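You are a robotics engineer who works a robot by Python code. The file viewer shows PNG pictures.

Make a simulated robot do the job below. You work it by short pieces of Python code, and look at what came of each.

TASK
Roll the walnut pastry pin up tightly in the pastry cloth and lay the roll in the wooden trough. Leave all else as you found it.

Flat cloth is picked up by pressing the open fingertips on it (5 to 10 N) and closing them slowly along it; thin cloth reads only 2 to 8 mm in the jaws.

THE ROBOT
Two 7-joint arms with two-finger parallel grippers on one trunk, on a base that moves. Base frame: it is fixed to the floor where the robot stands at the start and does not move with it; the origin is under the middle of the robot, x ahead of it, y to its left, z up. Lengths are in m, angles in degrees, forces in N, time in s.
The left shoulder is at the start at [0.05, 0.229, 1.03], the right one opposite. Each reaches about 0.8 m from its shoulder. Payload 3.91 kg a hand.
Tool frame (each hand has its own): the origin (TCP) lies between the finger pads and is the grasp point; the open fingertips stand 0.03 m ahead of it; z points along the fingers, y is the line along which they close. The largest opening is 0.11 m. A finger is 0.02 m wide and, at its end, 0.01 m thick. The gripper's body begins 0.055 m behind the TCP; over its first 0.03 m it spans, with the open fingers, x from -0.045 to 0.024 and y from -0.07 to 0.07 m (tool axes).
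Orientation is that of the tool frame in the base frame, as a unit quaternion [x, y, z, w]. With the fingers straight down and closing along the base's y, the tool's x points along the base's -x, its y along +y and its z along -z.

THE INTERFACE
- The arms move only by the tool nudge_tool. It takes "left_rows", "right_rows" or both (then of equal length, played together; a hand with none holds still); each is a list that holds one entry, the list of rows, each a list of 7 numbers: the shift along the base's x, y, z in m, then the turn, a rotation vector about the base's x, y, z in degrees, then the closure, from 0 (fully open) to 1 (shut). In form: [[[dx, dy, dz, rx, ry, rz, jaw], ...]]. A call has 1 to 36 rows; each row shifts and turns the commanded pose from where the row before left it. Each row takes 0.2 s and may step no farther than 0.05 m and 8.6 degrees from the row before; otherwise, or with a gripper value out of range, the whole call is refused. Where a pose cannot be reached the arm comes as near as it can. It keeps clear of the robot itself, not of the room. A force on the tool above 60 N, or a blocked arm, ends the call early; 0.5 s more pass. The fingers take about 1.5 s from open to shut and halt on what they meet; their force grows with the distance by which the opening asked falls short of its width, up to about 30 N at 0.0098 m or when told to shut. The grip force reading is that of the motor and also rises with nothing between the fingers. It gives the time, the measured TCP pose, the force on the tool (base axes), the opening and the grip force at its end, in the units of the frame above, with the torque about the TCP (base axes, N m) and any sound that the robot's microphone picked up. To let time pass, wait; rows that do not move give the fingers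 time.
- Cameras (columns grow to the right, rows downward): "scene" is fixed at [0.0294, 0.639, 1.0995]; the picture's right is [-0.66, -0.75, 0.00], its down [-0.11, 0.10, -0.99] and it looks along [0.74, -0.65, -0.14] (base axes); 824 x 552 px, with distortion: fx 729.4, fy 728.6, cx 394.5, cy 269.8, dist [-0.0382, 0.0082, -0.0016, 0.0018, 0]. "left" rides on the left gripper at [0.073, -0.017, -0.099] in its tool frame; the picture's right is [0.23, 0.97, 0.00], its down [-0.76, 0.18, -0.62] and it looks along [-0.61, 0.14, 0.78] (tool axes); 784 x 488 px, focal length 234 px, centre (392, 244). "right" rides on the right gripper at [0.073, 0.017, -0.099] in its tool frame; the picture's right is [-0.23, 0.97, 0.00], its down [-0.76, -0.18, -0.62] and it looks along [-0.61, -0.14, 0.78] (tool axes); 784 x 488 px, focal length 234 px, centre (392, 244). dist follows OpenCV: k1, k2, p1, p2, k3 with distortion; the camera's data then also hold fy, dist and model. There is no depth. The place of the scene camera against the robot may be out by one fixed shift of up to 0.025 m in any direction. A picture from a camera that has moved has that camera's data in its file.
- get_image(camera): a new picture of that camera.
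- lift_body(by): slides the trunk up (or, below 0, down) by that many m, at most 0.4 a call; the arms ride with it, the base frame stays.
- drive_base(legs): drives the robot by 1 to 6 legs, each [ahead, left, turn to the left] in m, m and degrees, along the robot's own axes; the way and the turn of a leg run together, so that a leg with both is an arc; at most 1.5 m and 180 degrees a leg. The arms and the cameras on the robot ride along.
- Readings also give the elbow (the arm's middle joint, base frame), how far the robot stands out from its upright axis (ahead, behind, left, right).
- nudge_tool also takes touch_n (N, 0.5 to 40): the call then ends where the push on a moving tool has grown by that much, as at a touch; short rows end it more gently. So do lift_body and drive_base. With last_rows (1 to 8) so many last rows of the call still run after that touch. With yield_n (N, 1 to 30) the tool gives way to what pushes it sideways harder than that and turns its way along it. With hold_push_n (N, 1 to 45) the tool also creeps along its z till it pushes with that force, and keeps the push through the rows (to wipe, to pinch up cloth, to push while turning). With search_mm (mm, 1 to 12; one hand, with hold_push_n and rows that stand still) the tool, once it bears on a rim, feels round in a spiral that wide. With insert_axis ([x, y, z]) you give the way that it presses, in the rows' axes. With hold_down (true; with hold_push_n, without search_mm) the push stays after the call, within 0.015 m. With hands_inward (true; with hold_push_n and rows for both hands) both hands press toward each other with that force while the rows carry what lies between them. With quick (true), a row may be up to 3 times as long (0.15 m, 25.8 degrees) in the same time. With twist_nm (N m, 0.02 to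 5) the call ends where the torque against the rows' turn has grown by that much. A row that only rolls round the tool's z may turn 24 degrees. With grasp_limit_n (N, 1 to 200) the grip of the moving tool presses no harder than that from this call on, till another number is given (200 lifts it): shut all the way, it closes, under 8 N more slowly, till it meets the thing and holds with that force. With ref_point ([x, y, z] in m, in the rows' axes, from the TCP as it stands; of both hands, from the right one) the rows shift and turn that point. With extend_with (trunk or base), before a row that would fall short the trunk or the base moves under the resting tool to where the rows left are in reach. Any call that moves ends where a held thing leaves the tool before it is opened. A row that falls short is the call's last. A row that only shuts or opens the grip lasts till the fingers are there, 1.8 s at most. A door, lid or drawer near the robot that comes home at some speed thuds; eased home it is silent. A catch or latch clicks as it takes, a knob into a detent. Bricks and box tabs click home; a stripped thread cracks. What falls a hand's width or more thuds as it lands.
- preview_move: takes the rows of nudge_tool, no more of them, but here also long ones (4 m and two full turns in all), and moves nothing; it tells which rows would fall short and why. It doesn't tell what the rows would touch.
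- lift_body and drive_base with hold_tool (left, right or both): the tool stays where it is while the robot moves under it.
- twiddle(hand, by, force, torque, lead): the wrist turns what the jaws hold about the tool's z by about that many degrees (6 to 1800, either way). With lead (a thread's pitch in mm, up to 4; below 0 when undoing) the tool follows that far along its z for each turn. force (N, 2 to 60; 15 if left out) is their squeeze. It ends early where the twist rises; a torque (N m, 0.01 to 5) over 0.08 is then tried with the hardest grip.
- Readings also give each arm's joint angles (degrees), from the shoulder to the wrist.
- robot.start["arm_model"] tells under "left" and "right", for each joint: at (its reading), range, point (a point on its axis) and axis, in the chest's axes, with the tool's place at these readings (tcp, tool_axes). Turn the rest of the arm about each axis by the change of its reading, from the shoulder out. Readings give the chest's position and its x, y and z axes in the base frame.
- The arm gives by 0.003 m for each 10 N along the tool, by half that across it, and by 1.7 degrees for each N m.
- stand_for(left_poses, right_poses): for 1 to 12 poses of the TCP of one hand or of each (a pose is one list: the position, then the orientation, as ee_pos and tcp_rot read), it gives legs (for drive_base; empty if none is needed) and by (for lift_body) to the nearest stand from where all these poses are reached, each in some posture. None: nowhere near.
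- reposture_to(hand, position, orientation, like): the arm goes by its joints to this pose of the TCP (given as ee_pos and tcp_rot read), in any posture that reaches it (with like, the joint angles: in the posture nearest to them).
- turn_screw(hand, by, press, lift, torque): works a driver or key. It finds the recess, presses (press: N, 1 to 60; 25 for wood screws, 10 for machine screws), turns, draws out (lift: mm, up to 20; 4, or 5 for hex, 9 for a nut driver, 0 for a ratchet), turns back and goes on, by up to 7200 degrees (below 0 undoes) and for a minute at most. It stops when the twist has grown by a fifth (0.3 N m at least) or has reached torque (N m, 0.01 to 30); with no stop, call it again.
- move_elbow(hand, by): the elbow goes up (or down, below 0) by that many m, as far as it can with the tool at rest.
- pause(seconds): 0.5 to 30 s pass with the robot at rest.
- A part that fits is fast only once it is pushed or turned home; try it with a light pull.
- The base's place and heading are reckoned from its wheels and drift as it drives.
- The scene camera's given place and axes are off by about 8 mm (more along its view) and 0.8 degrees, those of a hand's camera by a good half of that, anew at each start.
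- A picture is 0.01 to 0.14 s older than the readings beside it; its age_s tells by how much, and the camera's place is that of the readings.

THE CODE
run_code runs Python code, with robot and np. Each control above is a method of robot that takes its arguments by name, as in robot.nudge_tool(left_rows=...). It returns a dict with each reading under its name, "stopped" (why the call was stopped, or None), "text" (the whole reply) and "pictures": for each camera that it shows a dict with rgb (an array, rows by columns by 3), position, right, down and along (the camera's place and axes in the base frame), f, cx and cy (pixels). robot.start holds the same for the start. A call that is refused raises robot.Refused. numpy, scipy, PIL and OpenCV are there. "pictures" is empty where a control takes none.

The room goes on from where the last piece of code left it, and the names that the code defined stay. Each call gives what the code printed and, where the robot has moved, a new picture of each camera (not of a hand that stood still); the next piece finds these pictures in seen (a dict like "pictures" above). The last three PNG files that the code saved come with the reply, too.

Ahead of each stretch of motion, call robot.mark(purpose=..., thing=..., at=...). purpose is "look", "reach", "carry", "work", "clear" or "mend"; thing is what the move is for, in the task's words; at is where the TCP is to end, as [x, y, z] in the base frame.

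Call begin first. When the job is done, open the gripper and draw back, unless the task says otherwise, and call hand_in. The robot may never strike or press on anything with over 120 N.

Request:
begin()

```text
The code runs in /workdir/runs/start0.
time_s: 0.0
left_ee_pos: [0.3913, 0.2295, 1.0113]
left_tcp_rot: [0.001, 1.0, 0.0, 0.0]
left_force: [0.2, 0.0, 0.8]
left_wrist_torque: [0.03, 0.01, -0.01]
left_width: 0.1098
left_finger_force: 0.1
left_joint angles: [-28.9, 135.6, 45.7, 110.2, 128.7, -83.0, 46.6]
left_elbow: [0.1752, 0.437, 1.2268]
right_ee_pos: [0.33, -0.1247, 1.0887]
right_tcp_rot: [0.0, 1.0, 0.001, 0.0]
right_force: [0.3, 0.2, -0.3]
right_wrist_torque: [-0.02, 0.03, 0.02]
right_width: 0.11
right_finger_force: 0.1
right_joint angles: [121.3, 36.4, -77.5, 108.4, -54.4, 109.1, -98.9]
right_elbow: [0.2732, -0.3979, 1.1694]
trunk travel left (down, up): [-0.25, 0.253]
robot x, y, heading: [-0.0033, 0.001, -0.2]
stands out: [0.439, 0.295, 0.51, 0.461]
chest position: [-0.0006, -0.0002, 1.0303]
chest axes: [[1.0, 0.0, 0.0], [0.0, 1.0, 0.0], [0.0, 0.0, 1.0]]
at 0 s; pictures: scene, right, left
```

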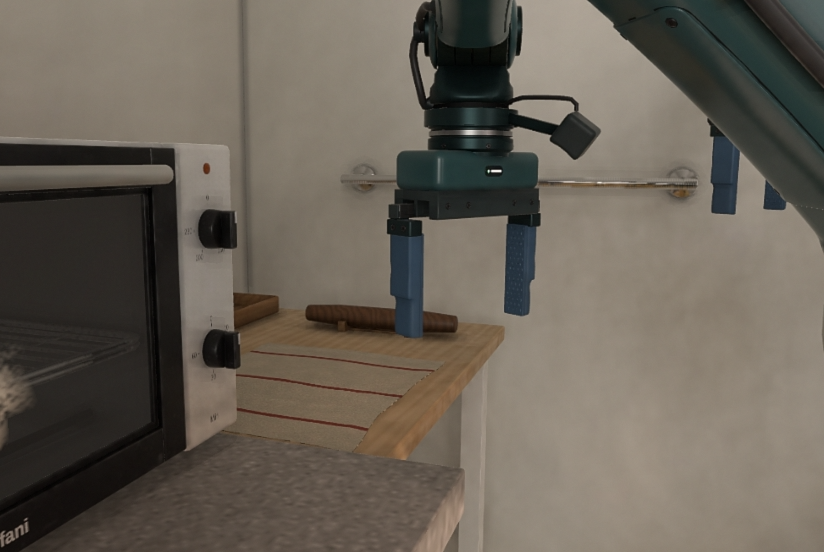

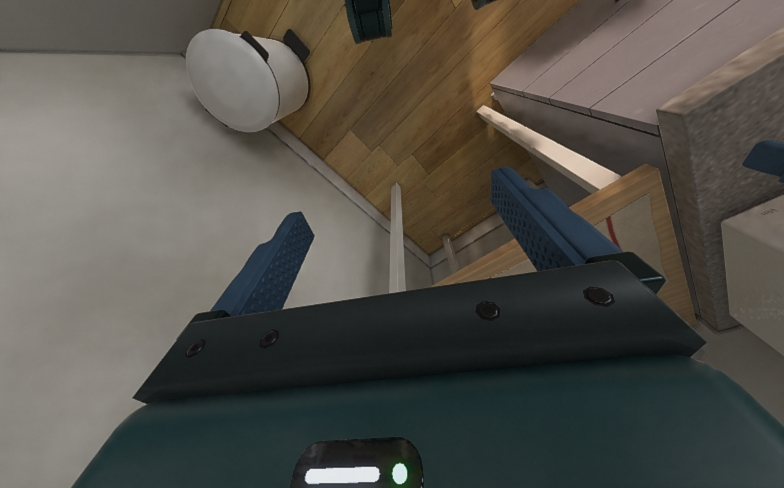

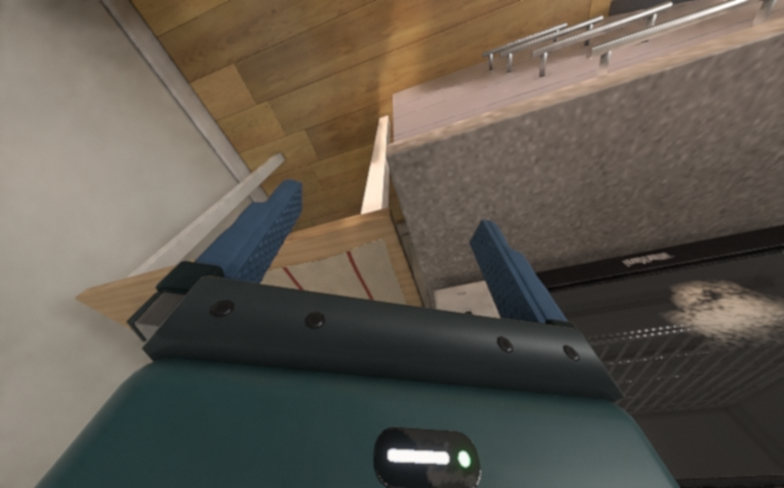

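```python
import numpy as np, cv2
from PIL import Image
print(robot.start.keys())
for k,v in robot.start['pictures'].items():
    print(k,{a:b for a,b in v.items() if a!='rgb'})
print(robot.start['arm_model'])
P=robot.start['pictures']
im=P['scene']['rgb']
Image.fromarray(im[260:500,200:560]).resize((1440,960),Image.LANCZOS).save('s.png')
Image.fromarray(P['left']['rgb'][::-1,::-1]).resize((1568,976),Image.LANCZOS).save('l.png')
Image.fromarray(P['right']['rgb'][::-1,::-1]).resize((1568,976),Image.LANCZOS).save('r.png')
```

```text
dict_keys(['stopped', 'text', 'time_s', 'left_ee_pos', 'left_tcp_rot', 'left_force', 'left_wrist_torque', 'left_width', 'left_finger_force', 'left_joint angles', 'left_elbow', 'right_ee_pos', 'right_tcp_rot', 'right_force', 'right_wrist_torque', 'right_width', 'right_finger_force', 'right_joint angles', 'right_elbow', 'trunk travel left (down, up)', 'robot x, y, heading', 'stands out', 'chest position', 'chest axes', 'pictures', 'arm_model'])
scene {'position': array([0.0294, 0.639 , 1.0995]), 'right': array([-0.659 , -0.7521,  0.    ]), 'down': array([-0.109 ,  0.0955, -0.9894]), 'along': array([ 0.7442, -0.6521, -0.145 ]), 'f': 729.4, 'cx': 394.5, 'cy': 269.8, 'fy': 728.6, 'dist': array([-0.0382,  0.0082, -0.0016,  0.0018,  0.    ]), 'model': 'radial', 'age_s': 0.121}
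right {'position': array([ 0.2566, -0.1082,  1.1875]), 'right': array([2.282e-01, 9.736e-01, 3.000e-04]), 'down': array([ 0.7612, -0.1786,  0.6234]), 'along': array([ 0.6069, -0.1421, -0.782 ]), 'f': 234.0, 'cx': 392.0, 'cy': 244.0, 'age_s': 0.019}
left {'position': array([0.3182, 0.212 , 1.1109]), 'right': array([-2.285e-01,  9.735e-01,  5.000e-04]), 'down': array([0.7619, 0.1784, 0.6227]), 'along': array([ 0.6061,  0.1426, -0.7824]), 'f': 234.0, 'cx': 392.0, 'cy': 244.0, 'age_s': 0.023}
{'left': {'at': [-28.93, 135.57, 45.69, 110.17, 128.75, -83.04, 46.59], 'range': [[-66.0, 170.0], [-23.0, 147.0], [-147.0, 147.0], [2.0, 144.0], [-164.0, 164.0], [-115.0, 115.0], [-172.0, 172.0]], 'point': [[0.05, 0.1646, 0.0], [0.05, 0.229, 0.0], [0.0821, 0.2941, 0.0581], [0.1742, 0.4358, 0.1958], [0.252, 0.3762, 0.1966], [0.3912, 0.2291, 0.1718], [0.3912, 0.2291, 0.1168]], 'axis': [[0.0, -1.0, 0.0], [0.8752, 0.0, -0.4837], [-0.3454, -0.7001, -0.625], [0.3898, 0.4988, -0.7741], [-0.6822, 0.7211, 0.1211], [-0.7264, -0.6873, 0.0], [0.0, 0.0, 1.0]], 'slides': [False, False, False, False, False, False, False], 'tcp': [0.3912, 0.2291, -0.0182], 'tool_axes': [[-1.0, -0.0001, 0.0], [-0.0001, 1.0, 0.0], [0.0, 0.0, -1.0]]}, 'right': {'at': [121.26, 36.45, -77.53, 108.44, -54.39, 109.11, -98.87], 'range': [[-66.0, 170.0], [-23.0, 147.0], [-147.0, 147.0], [2.0, 144.0], [-164.0, 164.0], [-115.0, 115.0], [-172.0, 172.0]], 'point': [[0.05, -0.1646, 0.0], [0.05, -0.229, 0.0], [0.114, -0.2843, 0.0388], [0.2708, -0.3975, 0.1391], [0.3004, -0.3142, 0.1816], [0.3303, -0.1239, 0.2487], [0.3303, -0.1238, 0.1937]], 'axis': [[0.0, -1.0, 0.0], [0.5189, 0.0, -0.8549], [0.6876, -0.5941, 0.4174], [-0.6163, -0.1737, 0.7681], [0.1466, 0.933, 0.3287], [-0.9879, 0.1551, 0.0005], [-0.0003, 0.0015, -1.0]], 'slides': [False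, False, False, False, False, False, False], 'tcp': [0.3303, -0.1236, 0.0587], 'tool_axes': [[-1.0, 0.001, 0.0003], [0.001, 1.0, 0.0015], [-0.0003, 0.0015, -1.0]]}}
at 0 s; pictures: s.png, l.png, r.png
```

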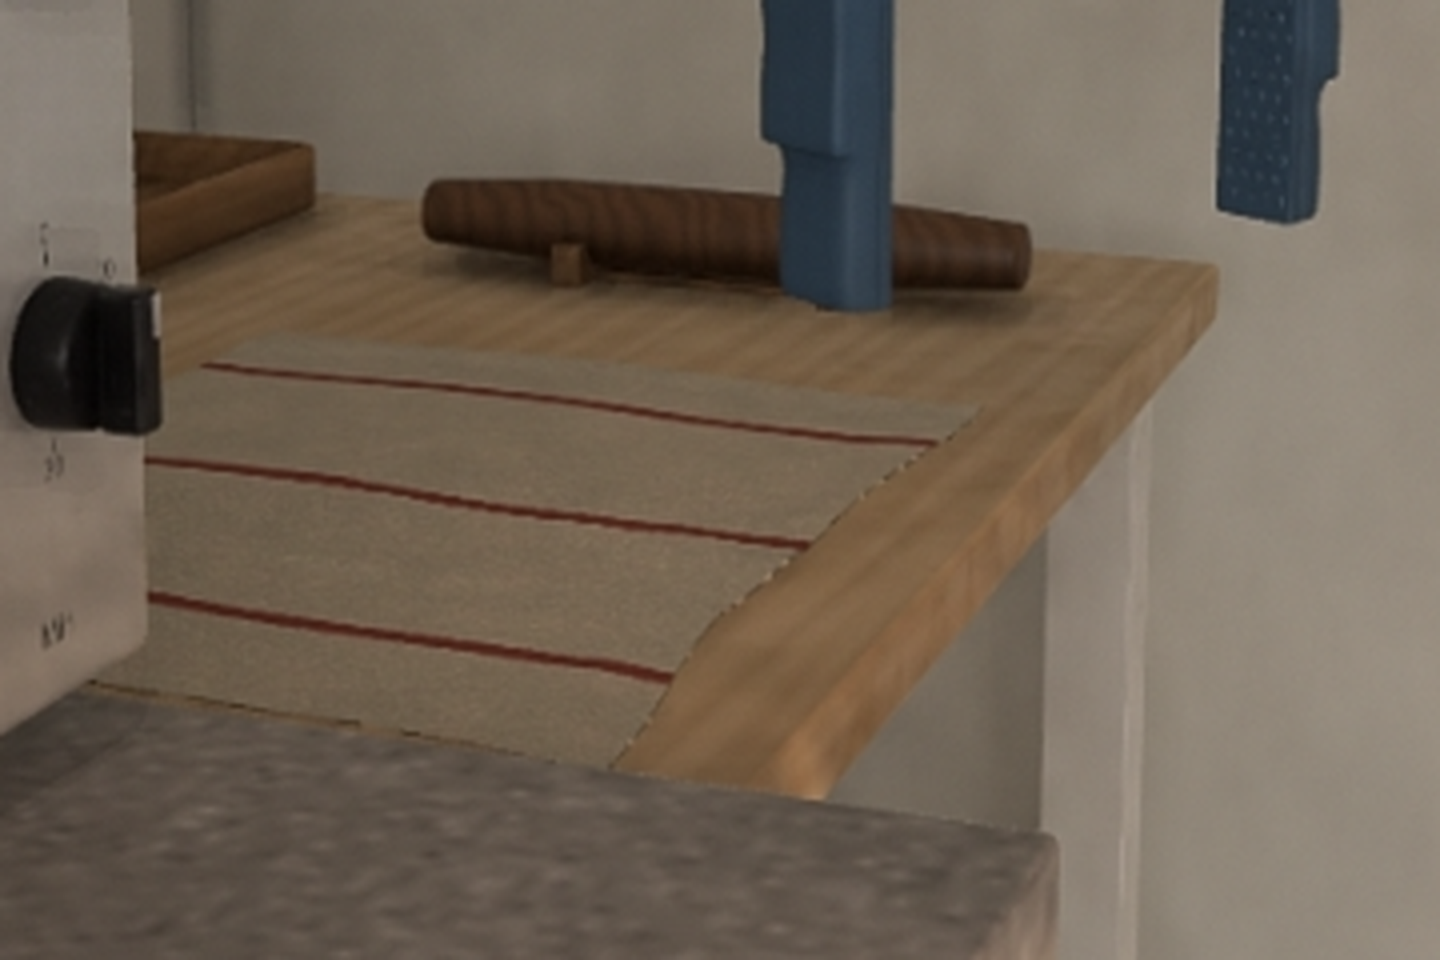

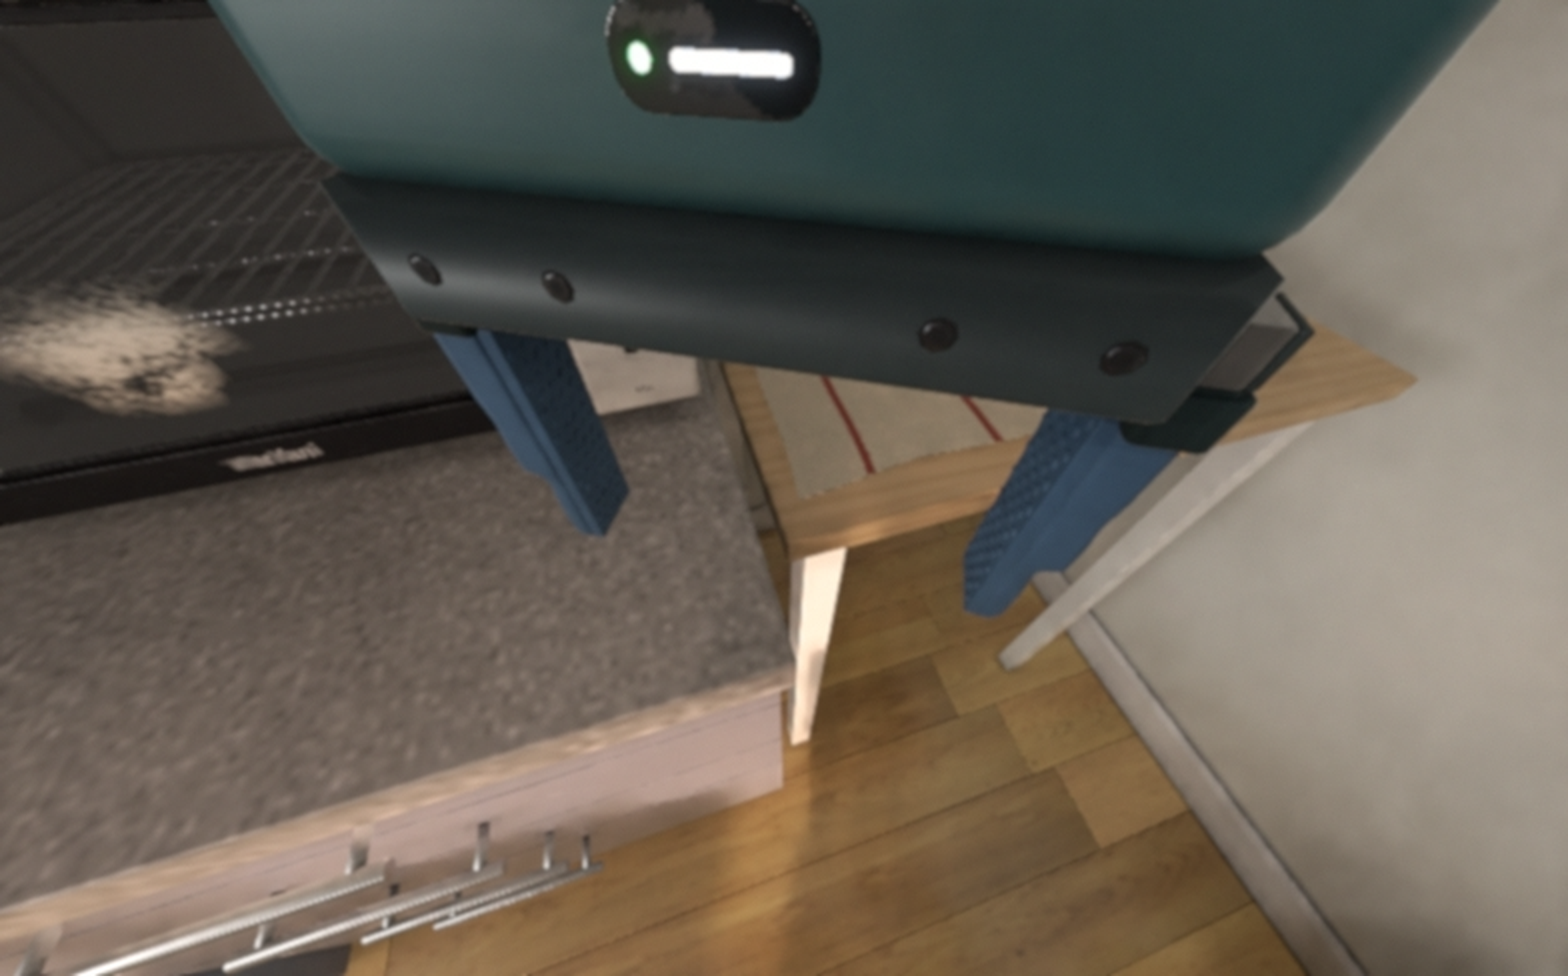

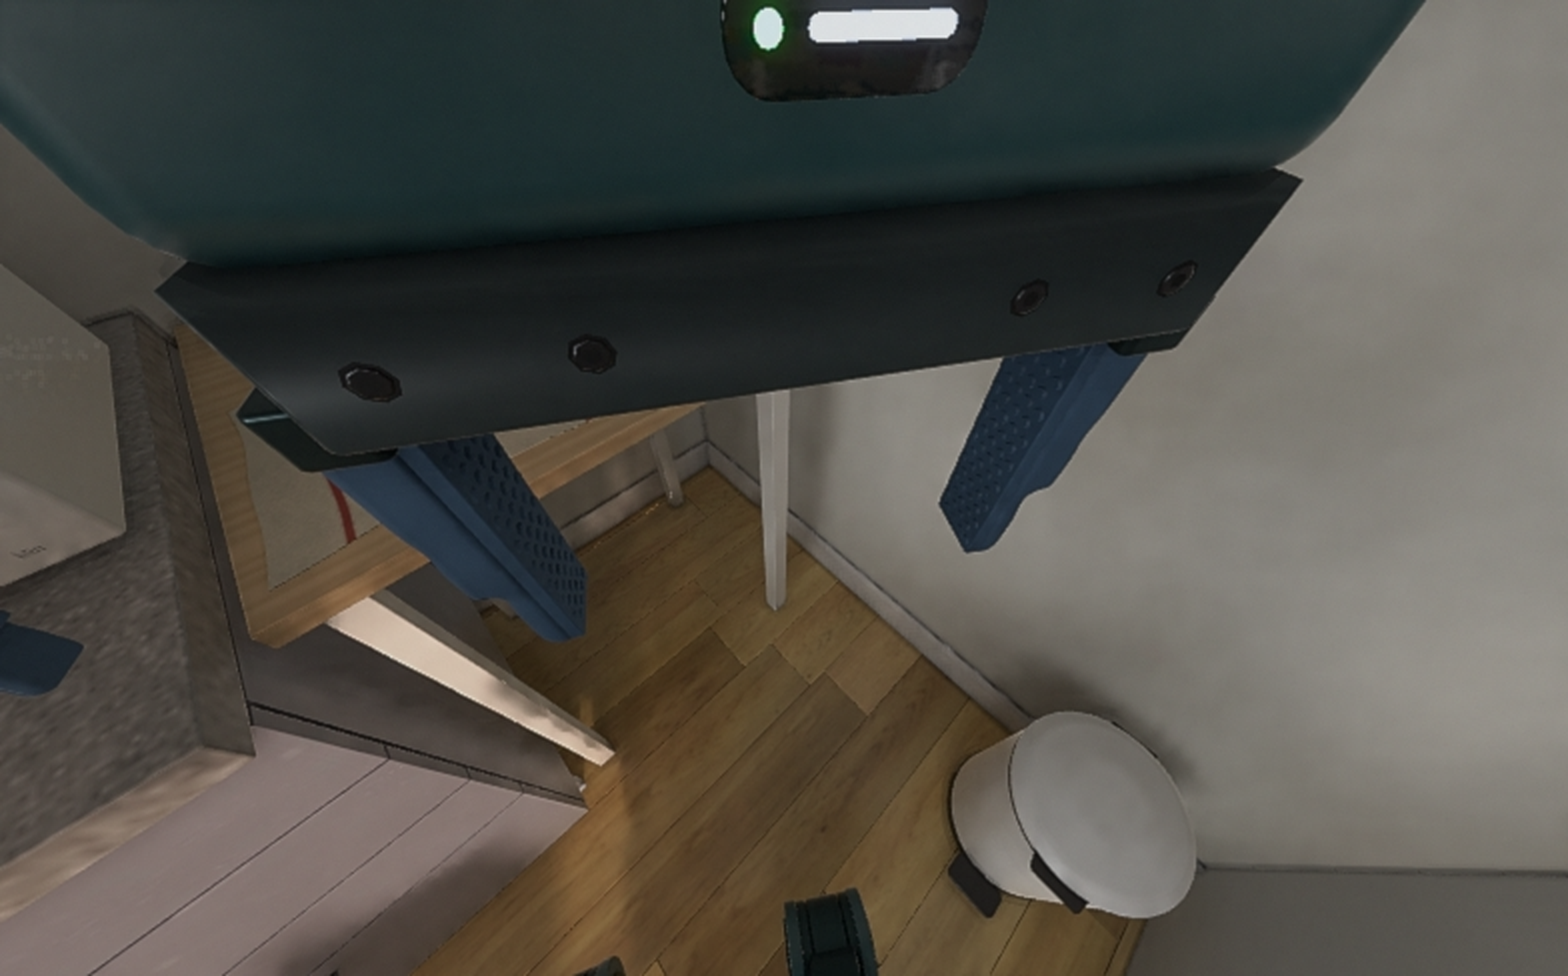

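```python
from scipy.spatial.transform import Rotation as R
def ray(p,u,v):
    if 'dist' in p:
        K=np.array([[p['f'],0,p['cx']],[0,p['fy'],p['cy']],[0,0,1]])
        x,y=cv2.undistortPoints(np.array([[[u,v]]],float),K,np.array(p['dist']))[0,0]
    else:
        x,y=(u-p['cx'])/p['f'],(v-p['cy'])/p['f']
    d=np.array(p['along'])+x*np.array(p['right'])+y*np.array(p['down'])
    return np.array(p['position']),d/np.linalg.norm(d)
def atz(p,u,v,z):
    o,d=ray(p,u,v); return o+d*(z-o[2])/d[2]
def tri(*obs):
    A=np.zeros((3,3));b=np.zeros(3);rs=[]
    for p,u,v in obs:
        o,d=ray(p,u,v);M=np.eye(3)-np.outer(d,d);A+=M;b+=M@o;rs.append((o,M))
    X=np.linalg.solve(A,b)
    return X.round(4),[round(float(np.linalg.norm(M@(X-o))),4) for o,M in rs]
def proj(p,X):
    d=np.array(X,float)-p['position'];z=d@p['along'];x=d@p['right']/z;y=d@p['down']/z
    if 'dist' in p:
        k1,k2,p1,p2,k3=p['dist'];r2=x*x+y*y;s=1+k1*r2+k2*r2*r2
        x,y=x*s+2*p1*x*y+p2*(r2+2*x*x),y*s+p1*(r2+2*y*y)+2*p2*x*y
        return np.array([p['cx']+p['f']*x,p['cy']+p['fy']*y])
    return np.array([p['cx']+p['f']*x,p['cy']+p['f']*y])
def fl(u,v): return (783.5-u/2, 487.5-v/2)   # from 180deg rotated 2x picture
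def sc(u,v): return (200+u/4-.5,260+v/4-.5)
S,L,Rr=P['scene'],P['left'],P['right']
print('table NR',tri((S,*sc(1218,266)),(L,*fl(1417,379))))
print('table NL',tri((L,*fl(790,540)),(Rr,*fl(250,635))))
print('cloth NL',tri((L,*fl(800,498)),(Rr,*fl(270,588))))
print('stripe1',tri((L,*fl(872,472)),(Rr,*fl(352,540)),(S,*sc(672,680))))
print('stripe2',tri((L,*fl(1000,440)),(S,*sc(808,546))))
print('counter corner',tri((L,*fl(790,662)),(Rr,*fl(198,745)),(S,*sc(1055,838))))
print('oven corner',tri((L,*fl(698,395)),(Rr,*fl(126,533)),(S,*sc(145,645))))
print('leg foot NL',tri((L,*fl(800,743)),(Rr,*fl(607,762))))
print('leg foot NR',tri((L,*fl(1008,668)),(Rr,*fl(776,610))))
print('floor corner',atz(Rr,*fl(710,465),0), atz(Rr,*fl(1020,735),0),atz(L,*fl(1060,630),0),atz(L,*fl(1310,975),0))
print('bin',atz(Rr,*fl(960,890),0),atz(Rr,*fl(990,915),0))
```

```text
table NR (array([ 0.8086, -0.2932,  0.8264]), [0.0035, 0.0035])
table NL (array([0.4747, 0.2447, 0.8511]), [0.0025, 0.0025])
cloth NL (array([0.5114, 0.2455, 0.8516]), [0.0007, 0.0007])
stripe1 (array([0.5573, 0.2051, 0.8406]), [0.0061, 0.0038, 0.005])
stripe2 (array([0.627 , 0.1008, 0.8332]), [0.0036, 0.0036])
counter corner (array([0.3995, 0.2333, 0.8588]), [0.0061, 0.005, 0.007])
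oven corner (array([0.5707, 0.343 , 0.8785]), [0.0056, 0.0039, 0.0033])
leg foot NL (array([0.5051, 0.2215, 0.036 ]), [0.0023, 0.0023])
leg foot NR (array([ 0.765 , -0.2079,  0.0203]), [0.002, 0.002])
floor corner [ 1.326762   -0.10603968  0.        ] [ 0.35049649 -0.68513605  0.        ] [ 0.89883646 -0.34530415  0.        ] [ 0.37167649 -0.67193612  0.        ]
bin [ 0.13515689 -0.42919859  0.        ] [ 0.08959504 -0.46771725  0.        ]
at 0 s; pictures: none, as the robot has not moved
```

```python
th=np.radians(31.3);U=np.array([np.cos(th),np.sin(th),0]);V=np.array([-np.sin(th),np.cos(th),0]);O=np.array([0.478,0.245,0])
def T(X): X=np.array(X)-O; return np.array([X@U,X@V,X[2]]).round(3)
for z in (0.835,0.85):
  print('z',z)
  for n,(u,v),dz in [('table NR',(1218,266),0),('table near edge',(800,740),0),('cloth NR',(982,408),0),('cloth FR',(268,333),0),('s3 near',(938,443),0),('s3 far',(203,366),0),('s2 near',(808,546),0),('s1 near',(672,680),0),('cloth L edge',(90,682),0),('cloth L edge',(560,762),0),
   ('pin near',(1025,257),.022),('pin far',(428,210),.022),('block',(570,287),0),('trough corner bottom',(315,207),0),('trough bottom',(137,272),0),('table right edge',(330,195),0)]:
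    X=atz(S,*sc(u,v),z+dz);print(n,X.round(3),T(X))
for n,(u,v) in [('NL',(790,540)),('NR',(1417,379)),('edge',(1000,478)),('Ledge',(725,368)),('Redge',(1312,322)),('clothNL',(800,498)),('clothL',(757,370)),('s1',(872,472)),('s1b',(826,378)),('s2',(1000,440))]:
    X=atz(L,*fl(u,v),0.845);print(n,X.round(3),T(X))
for n,(u,v) in [('NL',(250,635)),('Ledge',(178,340)),('counterback',(132,312))]:
    X=atz(Rr,*fl(u,v),0.845);print(n,X.round(3),T(X))
print('robot',T([0,0,0]))
for n,(u,v) in [('bin pedal',(990,915)),('bin pedal',(950,870)),('bin base',(955,800)),('wall',(1020,735)),('corner',(710,465)),('cab',(586,808))]:
    print(n,T(atz(Rr,*fl(u,v),0)))
print('bin lid',[T(atz(Rr,*fl(u,v),0.3)) for u,v in [(1010,790),(1195,850),(1080,712),(1130,917)]])
print('oven top', T(tri((S,228,146),(S,228.1,146))[0]) if 0 else '')
o,d=ray(S,228,147); t=(0.5707-o[0])/d[0]; print('oven top corner',o+t*d, T(o+t*d))
```

```text
z 0.835
table NR [ 0.79  -0.266  0.835] [ 0.001 -0.599  0.835]
table near edge [0.522 0.201 0.835] [ 0.015 -0.06   0.835]
cloth NR [ 0.701 -0.04   0.835] [ 0.043 -0.359  0.835]
cloth FR [0.949 0.087 0.835] [ 0.32  -0.38   0.835]
s3 near [0.681 0.001 0.835] [ 0.046 -0.314  0.835]
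s3 far [0.922 0.13  0.835] [ 0.32  -0.329  0.835]
s2 near [0.63  0.102 0.835] [ 0.056 -0.201  0.835]
s1 near [0.573 0.199 0.835] [ 0.057 -0.089  0.835]
cloth L edge [0.667 0.31  0.835] [ 0.195 -0.042  0.835]
cloth L edge [0.549 0.252 0.835] [ 0.064 -0.031  0.835]
pin near [ 0.786 -0.148  0.857] [ 0.059 -0.495  0.857]
pin far [ 1.009 -0.027  0.857] [ 0.312 -0.508  0.857]
block [ 0.935 -0.044  0.835] [ 0.241 -0.484  0.835]
trough corner bottom [ 1.137 -0.052  0.835] [ 0.408 -0.596  0.835]
trough bottom [1.071 0.074 0.835] [ 0.418 -0.455  0.835]
table right edge [ 1.156 -0.072  0.835] [ 0.414 -0.623  0.835]
z 0.85
table NR [ 0.747 -0.215  0.85 ] [-0.009 -0.533  0.85 ]
table near edge [0.494 0.226 0.85 ] [ 0.004 -0.025  0.85 ]
cloth NR [ 0.663 -0.001  0.85 ] [ 0.03  -0.307  0.85 ]
cloth FR [0.896 0.118 0.85 ] [ 0.292 -0.326  0.85 ]
s3 near [0.644 0.037 0.85 ] [ 0.034 -0.264  0.85 ]
s3 far [0.871 0.159 0.85 ] [ 0.291 -0.278  0.85 ]
s2 near [0.596 0.133 0.85 ] [ 0.042 -0.157  0.85 ]
s1 near [0.542 0.224 0.85 ] [ 0.044 -0.051  0.85 ]
cloth L edge [0.631 0.329 0.85 ] [ 0.174 -0.007  0.85 ]
cloth L edge [0.519 0.274 0.85 ] [0.05  0.003 0.85 ]
pin near [ 0.739 -0.099  0.872] [ 0.044 -0.429  0.872]
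pin far [0.948 0.014 0.872] [ 0.282 -0.441  0.872]
block [ 0.884 -0.005  0.85 ] [ 0.217 -0.424  0.85 ]
trough corner bottom [ 1.074 -0.013  0.85 ] [ 0.375 -0.53   0.85 ]
trough bottom [1.012 0.106 0.85 ] [ 0.384 -0.397  0.85 ]
table right edge [ 1.092 -0.032  0.85 ] [ 0.38  -0.556  0.85 ]
NL [0.481 0.246 0.845] [ 0.003 -0.001  0.845]
NR [ 0.772 -0.26   0.845] [-0.011 -0.584  0.845]
edge [0.569 0.107 0.845] [ 0.006 -0.165  0.845]
Ledge [0.647 0.344 0.845] [ 0.196 -0.004  0.845]
Redge [ 0.853 -0.21   0.845] [ 0.084 -0.584  0.845]
clothNL [0.517 0.246 0.845] [ 0.034 -0.019  0.845]
clothL [0.651 0.314 0.845] [ 0.184 -0.03   0.845]
s1 [0.553 0.199 0.845] [ 0.04  -0.078  0.845]
s1b [0.654 0.252 0.845] [ 0.154 -0.086  0.845]
s2 [0.609 0.105 0.845] [ 0.039 -0.188  0.845]
NL [0.476 0.25  0.845] [0.001 0.005 0.845]
Ledge [0.924 0.512 0.845] [ 0.519 -0.004  0.845]
counterback [1.012 0.607 0.845] [0.644 0.032 0.845]
robot [-0.536  0.039  0.   ]
bin pedal [-0.702 -0.407  0.   ]
bin pedal [-0.613 -0.41   0.   ]
bin base [-0.557 -0.516  0.   ]
wall [-0.592 -0.729  0.   ]
corner [ 0.543 -0.741  0.   ]
cab [-0.022  0.048  0.   ]
bin lid [array([-0.564, -0.507,  0.3  ]), array([-0.797, -0.635,  0.3  ]), array([-0.593, -0.7  ,  0.3  ]), array([-0.757, -0.489,  0.3  ])]
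oven top 
oven top corner [0.5707     0.34521518 1.11264305] [0.131 0.037 1.113]
at 0 s; pictures: none, as the robot has not moved
```

```python
Image.fromarray(Rr['rgb'][::-1,::-1][380:,250:560]).resize((1550,540),Image.LANCZOS).save('r.png')
for z in (0.05,0.1,0.15,0.2):
    print(z,atz(Rr,*fl(830,890),z).round(3),atz(Rr,*fl(605,958),z).round(3))
def B(u,v,z): return O+u*U+v*V+np.array([0,0,z])
Rt=R.from_euler('z',th)
Rdown=Rt*R.from_quat([0,1,0,0])
def pose(u,v,z,Rm): return list(B(u,v,z))+list(Rm.as_quat())
print(robot.stand_for(right_poses=[pose(0.185,-0.49,0.87,Rdown),pose(0.185,-0.05,0.87,Rdown)]))
print(robot.stand_for(right_poses=[pose(0.46,-0.39,0.89,Rt*R.from_euler('z',90,degrees=True)*R.from_quat([0,1,0,0]))]))
print(robot.stand_for(right_poses=[pose(0.46,-0.39,0.89,Rt*R.from_euler('z',-90,degrees=True)*R.from_quat([0,1,0,0]))]))
print(robot.start['text'])
# rail on the wall
for u,v in [(345,180),(690,183)]:
    o,d=ray(S,u,v); t=(-0.68-(o-O)@V)/(d@V); print('rail',T(o+t*d))
for u,v in [(172,174),(236,228),(240,350)]:
    o,d=ray(S,u,v); t=(0.08-(o-O)@V)/(d@V); print('oven bits',T(o+t*d))
```

```text
0.05 [ 0.195 -0.182  0.05 ] [0.198 0.221 0.05 ]
0.1 [ 0.198 -0.179  0.1  ] [0.201 0.207 0.1  ]
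0.15 [ 0.2   -0.176  0.15 ] [0.203 0.192 0.15 ]
0.2 [ 0.203 -0.173  0.2  ] [0.206 0.178 0.2  ]
{'stopped': None, 'text': 'legs: [[0.225, -0.075, 0.0], [0.0, 0.0, 60.0]]\nby: 0.0', 'legs': [[0.225, -0.075, 0.0], [0.0, 0.0, 60.0]], 'by': 0.0, 'pictures': {}}
{'stopped': None, 'text': 'legs: [[0.45, -0.15, 0.0], [0.0, 0.0, 90.0]]\nby: 0.0', 'legs': [[0.45, -0.15, 0.0], [0.0, 0.0, 90.0]], 'by': 0.0, 'pictures': {}}
{'stopped': None, 'text': 'legs: [[0.45, -0.15, 0.0], [0.0, 0.0, 90.0]]\nby: 0.0', 'legs': [[0.45, -0.15, 0.0], [0.0, 0.0, 90.0]], 'by': 0.0, 'pictures': {}}
time_s: 0.0
left_ee_pos: [0.3913, 0.2295, 1.0113]
left_tcp_rot: [0.001, 1.0, 0.0, 0.0]
left_force: [0.2, 0.0, 0.8]
left_wrist_torque: [0.03, 0.01, -0.01]
left_width: 0.1098
left_finger_force: 0.1
left_joint angles: [-28.9, 135.6, 45.7, 110.2, 128.7, -83.0, 46.6]
left_elbow: [0.1752, 0.437, 1.2268]
right_ee_pos: [0.33, -0.1247, 1.0887]
right_tcp_rot: [0.0, 1.0, 0.001, 0.0]
right_force: [0.3, 0.2, -0.3]
right_wrist_torque: [-0.02, 0.03, 0.02]
right_width: 0.11
right_finger_force: 0.1
right_joint angles: [121.3, 36.4, -77.5, 108.4, -54.4, 109.1, -98.9]
right_elbow: [0.2732, -0.3979, 1.1694]
trunk travel left (down, up): [-0.25, 0.253]
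robot x, y, heading: [-0.0033, 0.001, -0.2]
stands out: [0.439, 0.295, 0.51, 0.461]
chest position: [-0.0006, -0.0002, 1.0303]
chest axes: [[1.0, 0.0, 0.0], [0.0, 1.0, 0.0], [0.0, 0.0, 1.0]]
rail [ 0.309 -0.68   1.069]
rail [-0.278 -0.68   1.068]
oven bits [0.157 0.08  1.091]
oven bits [0.102 0.08  1.051]
oven bits [0.102 0.08  0.955]
at 0 s; pictures: scene, r.png
```

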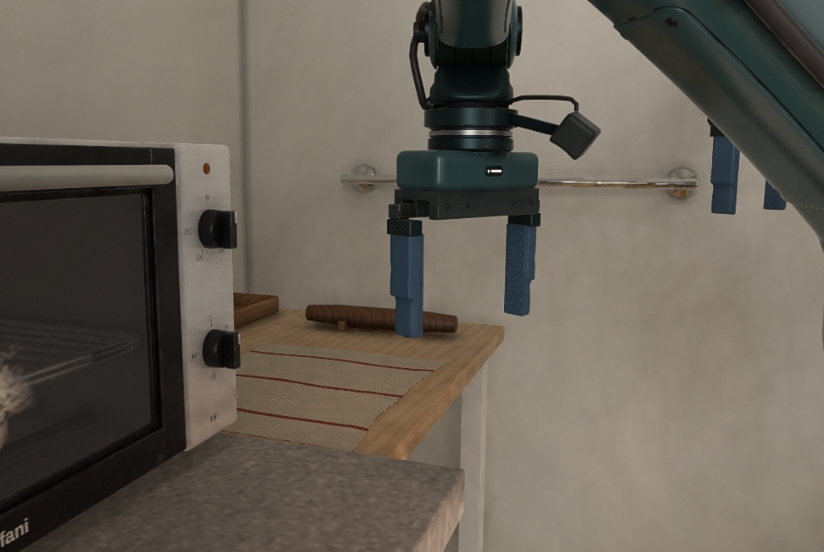

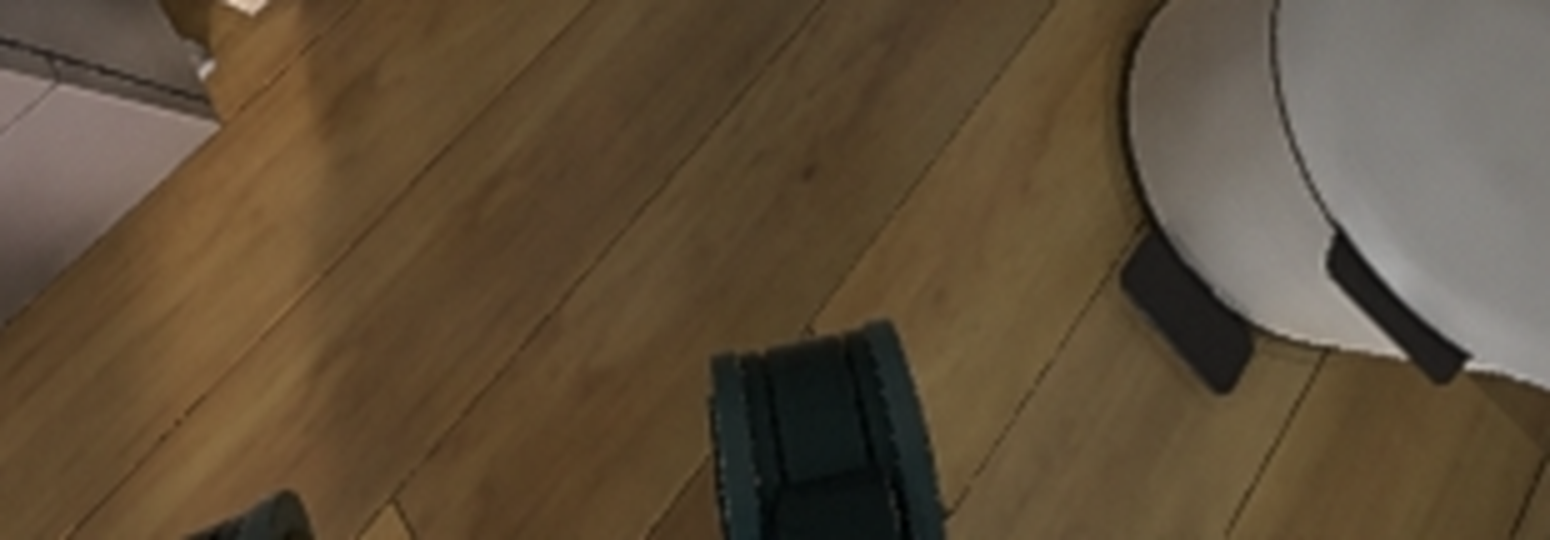

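```python
st=dict(robot.start)
def upd(r):
    global st
    for k,v in r.items():
        if k!='pictures': st[k]=v
    return r
def cur(h): return np.array(st[h+'_ee_pos'],float),R.from_quat(st[h+'_tcp_rot'])
def jaw(w): return float(np.clip(1-w/0.11,0,1))
JW={'left':0.0,'right':0.0}
from scipy.interpolate import PchipInterpolator
from scipy.spatial.transform import Slerp
def path(h,wps,n=None,step=0.035,astep=6.5,ease=True,start=None):
    # wps: list of (pos,Rot,jaw); smooth rows through them
    p0,r0=start if start else cur(h)
    ps=[p0]+[np.array(w[0],float) for w in wps];rs=[r0]+[w[1] for w in wps];js=[JW[h]]+[w[2] for w in wps]
    c=[0]
    for i in range(1,len(ps)):
        c.append(c[-1]+max(np.linalg.norm(ps[i]-ps[i-1])/step,np.degrees((rs[i]*rs[i-1].inv()).magnitude())/astep,0.3))
    c=np.array(c);f=PchipInterpolator(c,np.array(ps)) if len(ps)>2 else (lambda s:ps[0]+np.outer(s/c[-1],ps[1]-ps[0]))
    sl=Slerp(c,R.concatenate(rs))
    if n is None: n=int(np.ceil(c[-1]))+(2 if ease else 0)
    w=np.ones(n)
    if ease and n>=4: w[0]=w[-1]=0.35;w[1]=w[-2]=0.75
    s=np.clip(np.concatenate([[0],np.cumsum(w)])/w.sum()*c[-1],0,c[-1])
    Pp=f(s);Q=sl(s);J=np.interp(s,c,js)
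    return [[*map(float,Pp[i]-Pp[i-1]),*map(float,(Q[i]*Q[i-1].inv()).as_rotvec(degrees=True)),float(J[i])] for i in range(1,n+1)]
def show(r=None):
    if r is not None: print('stopped:',r['stopped'])
    for h in('left','right'):
        p,q=cur(h);print(h,'T',T(p),'z-axis',(Rt.inv()*q).apply([0,0,1]).round(2),'F',(Rt.inv().apply(st[h+'_force'])).round(1),'w',st[h+'_width'],'g',st[h+'_finger_force'],'elb',T(st[h+'_elbow']),st[h+'_joint angles'])
def go(left=None,right=None,**kw):
    a={}
    if left is not None:a['left_rows']=[left];JW['left']=left[-1][6]
    if right is not None:a['right_rows']=[right];JW['right']=right[-1][6]
    r=upd(robot.nudge_tool(**a,**kw));show(r);return r
def pv(left=None,right=None):
    a={}
    if left is not None:a['left_rows']=[left]
    if right is not None:a['right_rows']=[right]
    print(robot.preview_move(**a)['text'])
D0=R.from_quat([0,1,0,0])
rows=path('left',[([0.33,0.11,1.12],R.from_euler('y',-20,degrees=True)*D0,0)])
pv(left=rows)
robot.mark(purpose='reach',thing='pastry cloth',at=[0.33,0.11,1.12])
r=go(left=rows)
L1=r['pictures']['left']
Image.fromarray(L1['rgb'][::-1,::-1]).resize((1568,976),Image.LANCZOS).save('l.png')
```

```text
every row is in reach
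stopped: None
left T [-0.196 -0.039  1.121] z-axis [ 0.29 -0.18 -0.94] F [ 0.1 -0.3 -0.6] w 0.1098 g 0.1 elb [-0.206  0.294  1.278] [-20.7, 145.9, 69.5, 114.3, 130.1, -84.1, 70.7]
right T [-0.318 -0.239  1.089] z-axis [ 0.  0. -1.] F [1.  0.1 0.8] w 0.11 g 0.1 elb [-0.509 -0.443  1.169] [121.3, 36.4, -77.5, 108.4, -54.4, 109.1, -98.9]
Traceback (most recent call last):
  File "code5", line 47, in <module>
    L1=r['pictures']['left']
       ~~~~~~~~~~~~~^^^^^^^^
KeyError: 'left'
at 2 s; pictures: scene, left
```

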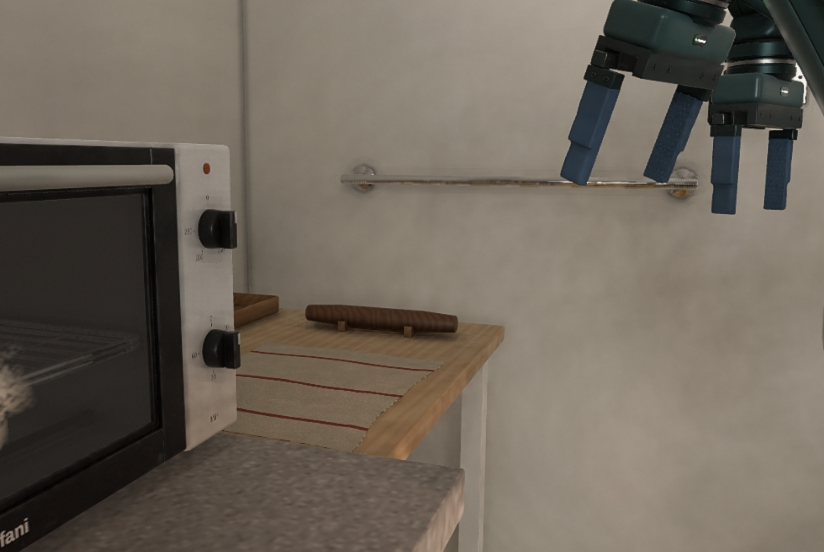

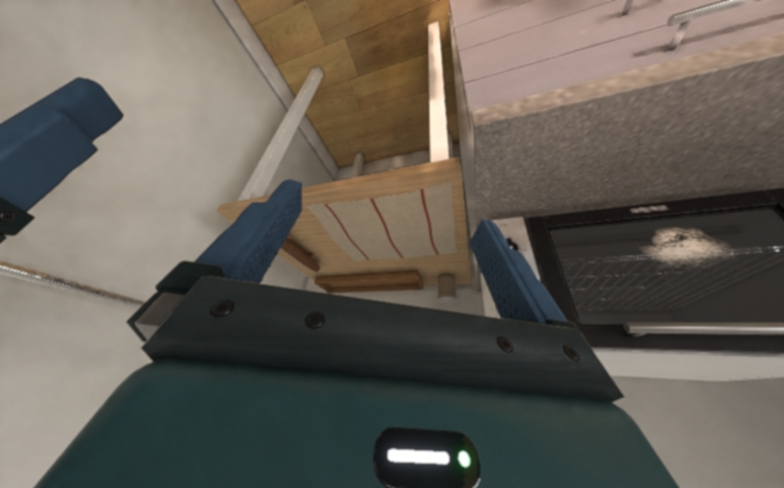

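```python
L1=seen['left'];S1=seen['scene']
def ortho(p,z,u0=-0.05,u1=0.6,v0=0.08,v1=-0.68,res=0.0006,grid=True):
    us=np.arange(u1,u0,-res);vs=np.arange(v0,v1,-res)
    uu,vv=np.meshgrid(us,vs,indexing='ij')
    X=O+uu[...,None]*U+vv[...,None]*V+np.array([0,0,z])
    d=X-p['position'];zz=d@p['along'];x=d@p['right']/zz;y=d@p['down']/zz
    if 'dist' in p:
        k1,k2,p1,p2,k3=p['dist'];r2=x*x+y*y;s=1+k1*r2+k2*r2*r2
        x,y=x*s+2*p1*x*y+p2*(r2+2*x*x),y*s+p1*(r2+2*y*y)+2*p2*x*y
    mx=(p['cx']+p['f']*x).astype(np.float32);my=(p['cy']+p.get('fy',p['f'])*y).astype(np.float32)
    mx[zz<=0]=-1
    im=cv2.remap(np.ascontiguousarray(p['rgb']),mx,my,cv2.INTER_CUBIC)
    if grid:
        ov=im.copy()
        for u in np.arange(np.ceil(u0/0.05)*0.05,u1,0.05):
            y=int(round((u1-u)/res));cv2.line(ov,(0,y),(im.shape[1],y),(0,255,255),1);cv2.putText(im,'%.2f'%u,(2,y-2),0,0.45,(0,255,0),1)
        for v in np.arange(np.ceil(v1/0.05)*0.05,v0,0.05):
            x=int(round((v0-v)/res));cv2.line(ov,(x,0),(x,im.shape[0]),(0,255,255),1);cv2.putText(im,'%.2f'%v,(x+2,12),0,0.45,(0,255,0),1)
        im=cv2.addWeighted(im,0.75,ov,0.25,0)
    return im
def crop(p,x0,y0,x1,y1,k,name,flip=False,gain=1.0):
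    im=p['rgb'][y0:y1,x0:x1]
    im=np.clip(im.astype(float)*gain,0,255).astype(np.uint8)
    im=np.array(Image.fromarray(im).resize(((x1-x0)*k,(y1-y0)*k),Image.LANCZOS))
    if flip: im=im[::-1,::-1]
    Image.fromarray(im).save(name)
crop(L1,200,140,520,320,5,'l.png',flip=True)
Image.fromarray(ortho(L1,0.84)).save('o.png')
Image.fromarray(ortho(S1,0.838)).save('o2.png')
```

```text
at 2 s; pictures: l.png, o.png, o2.png
```

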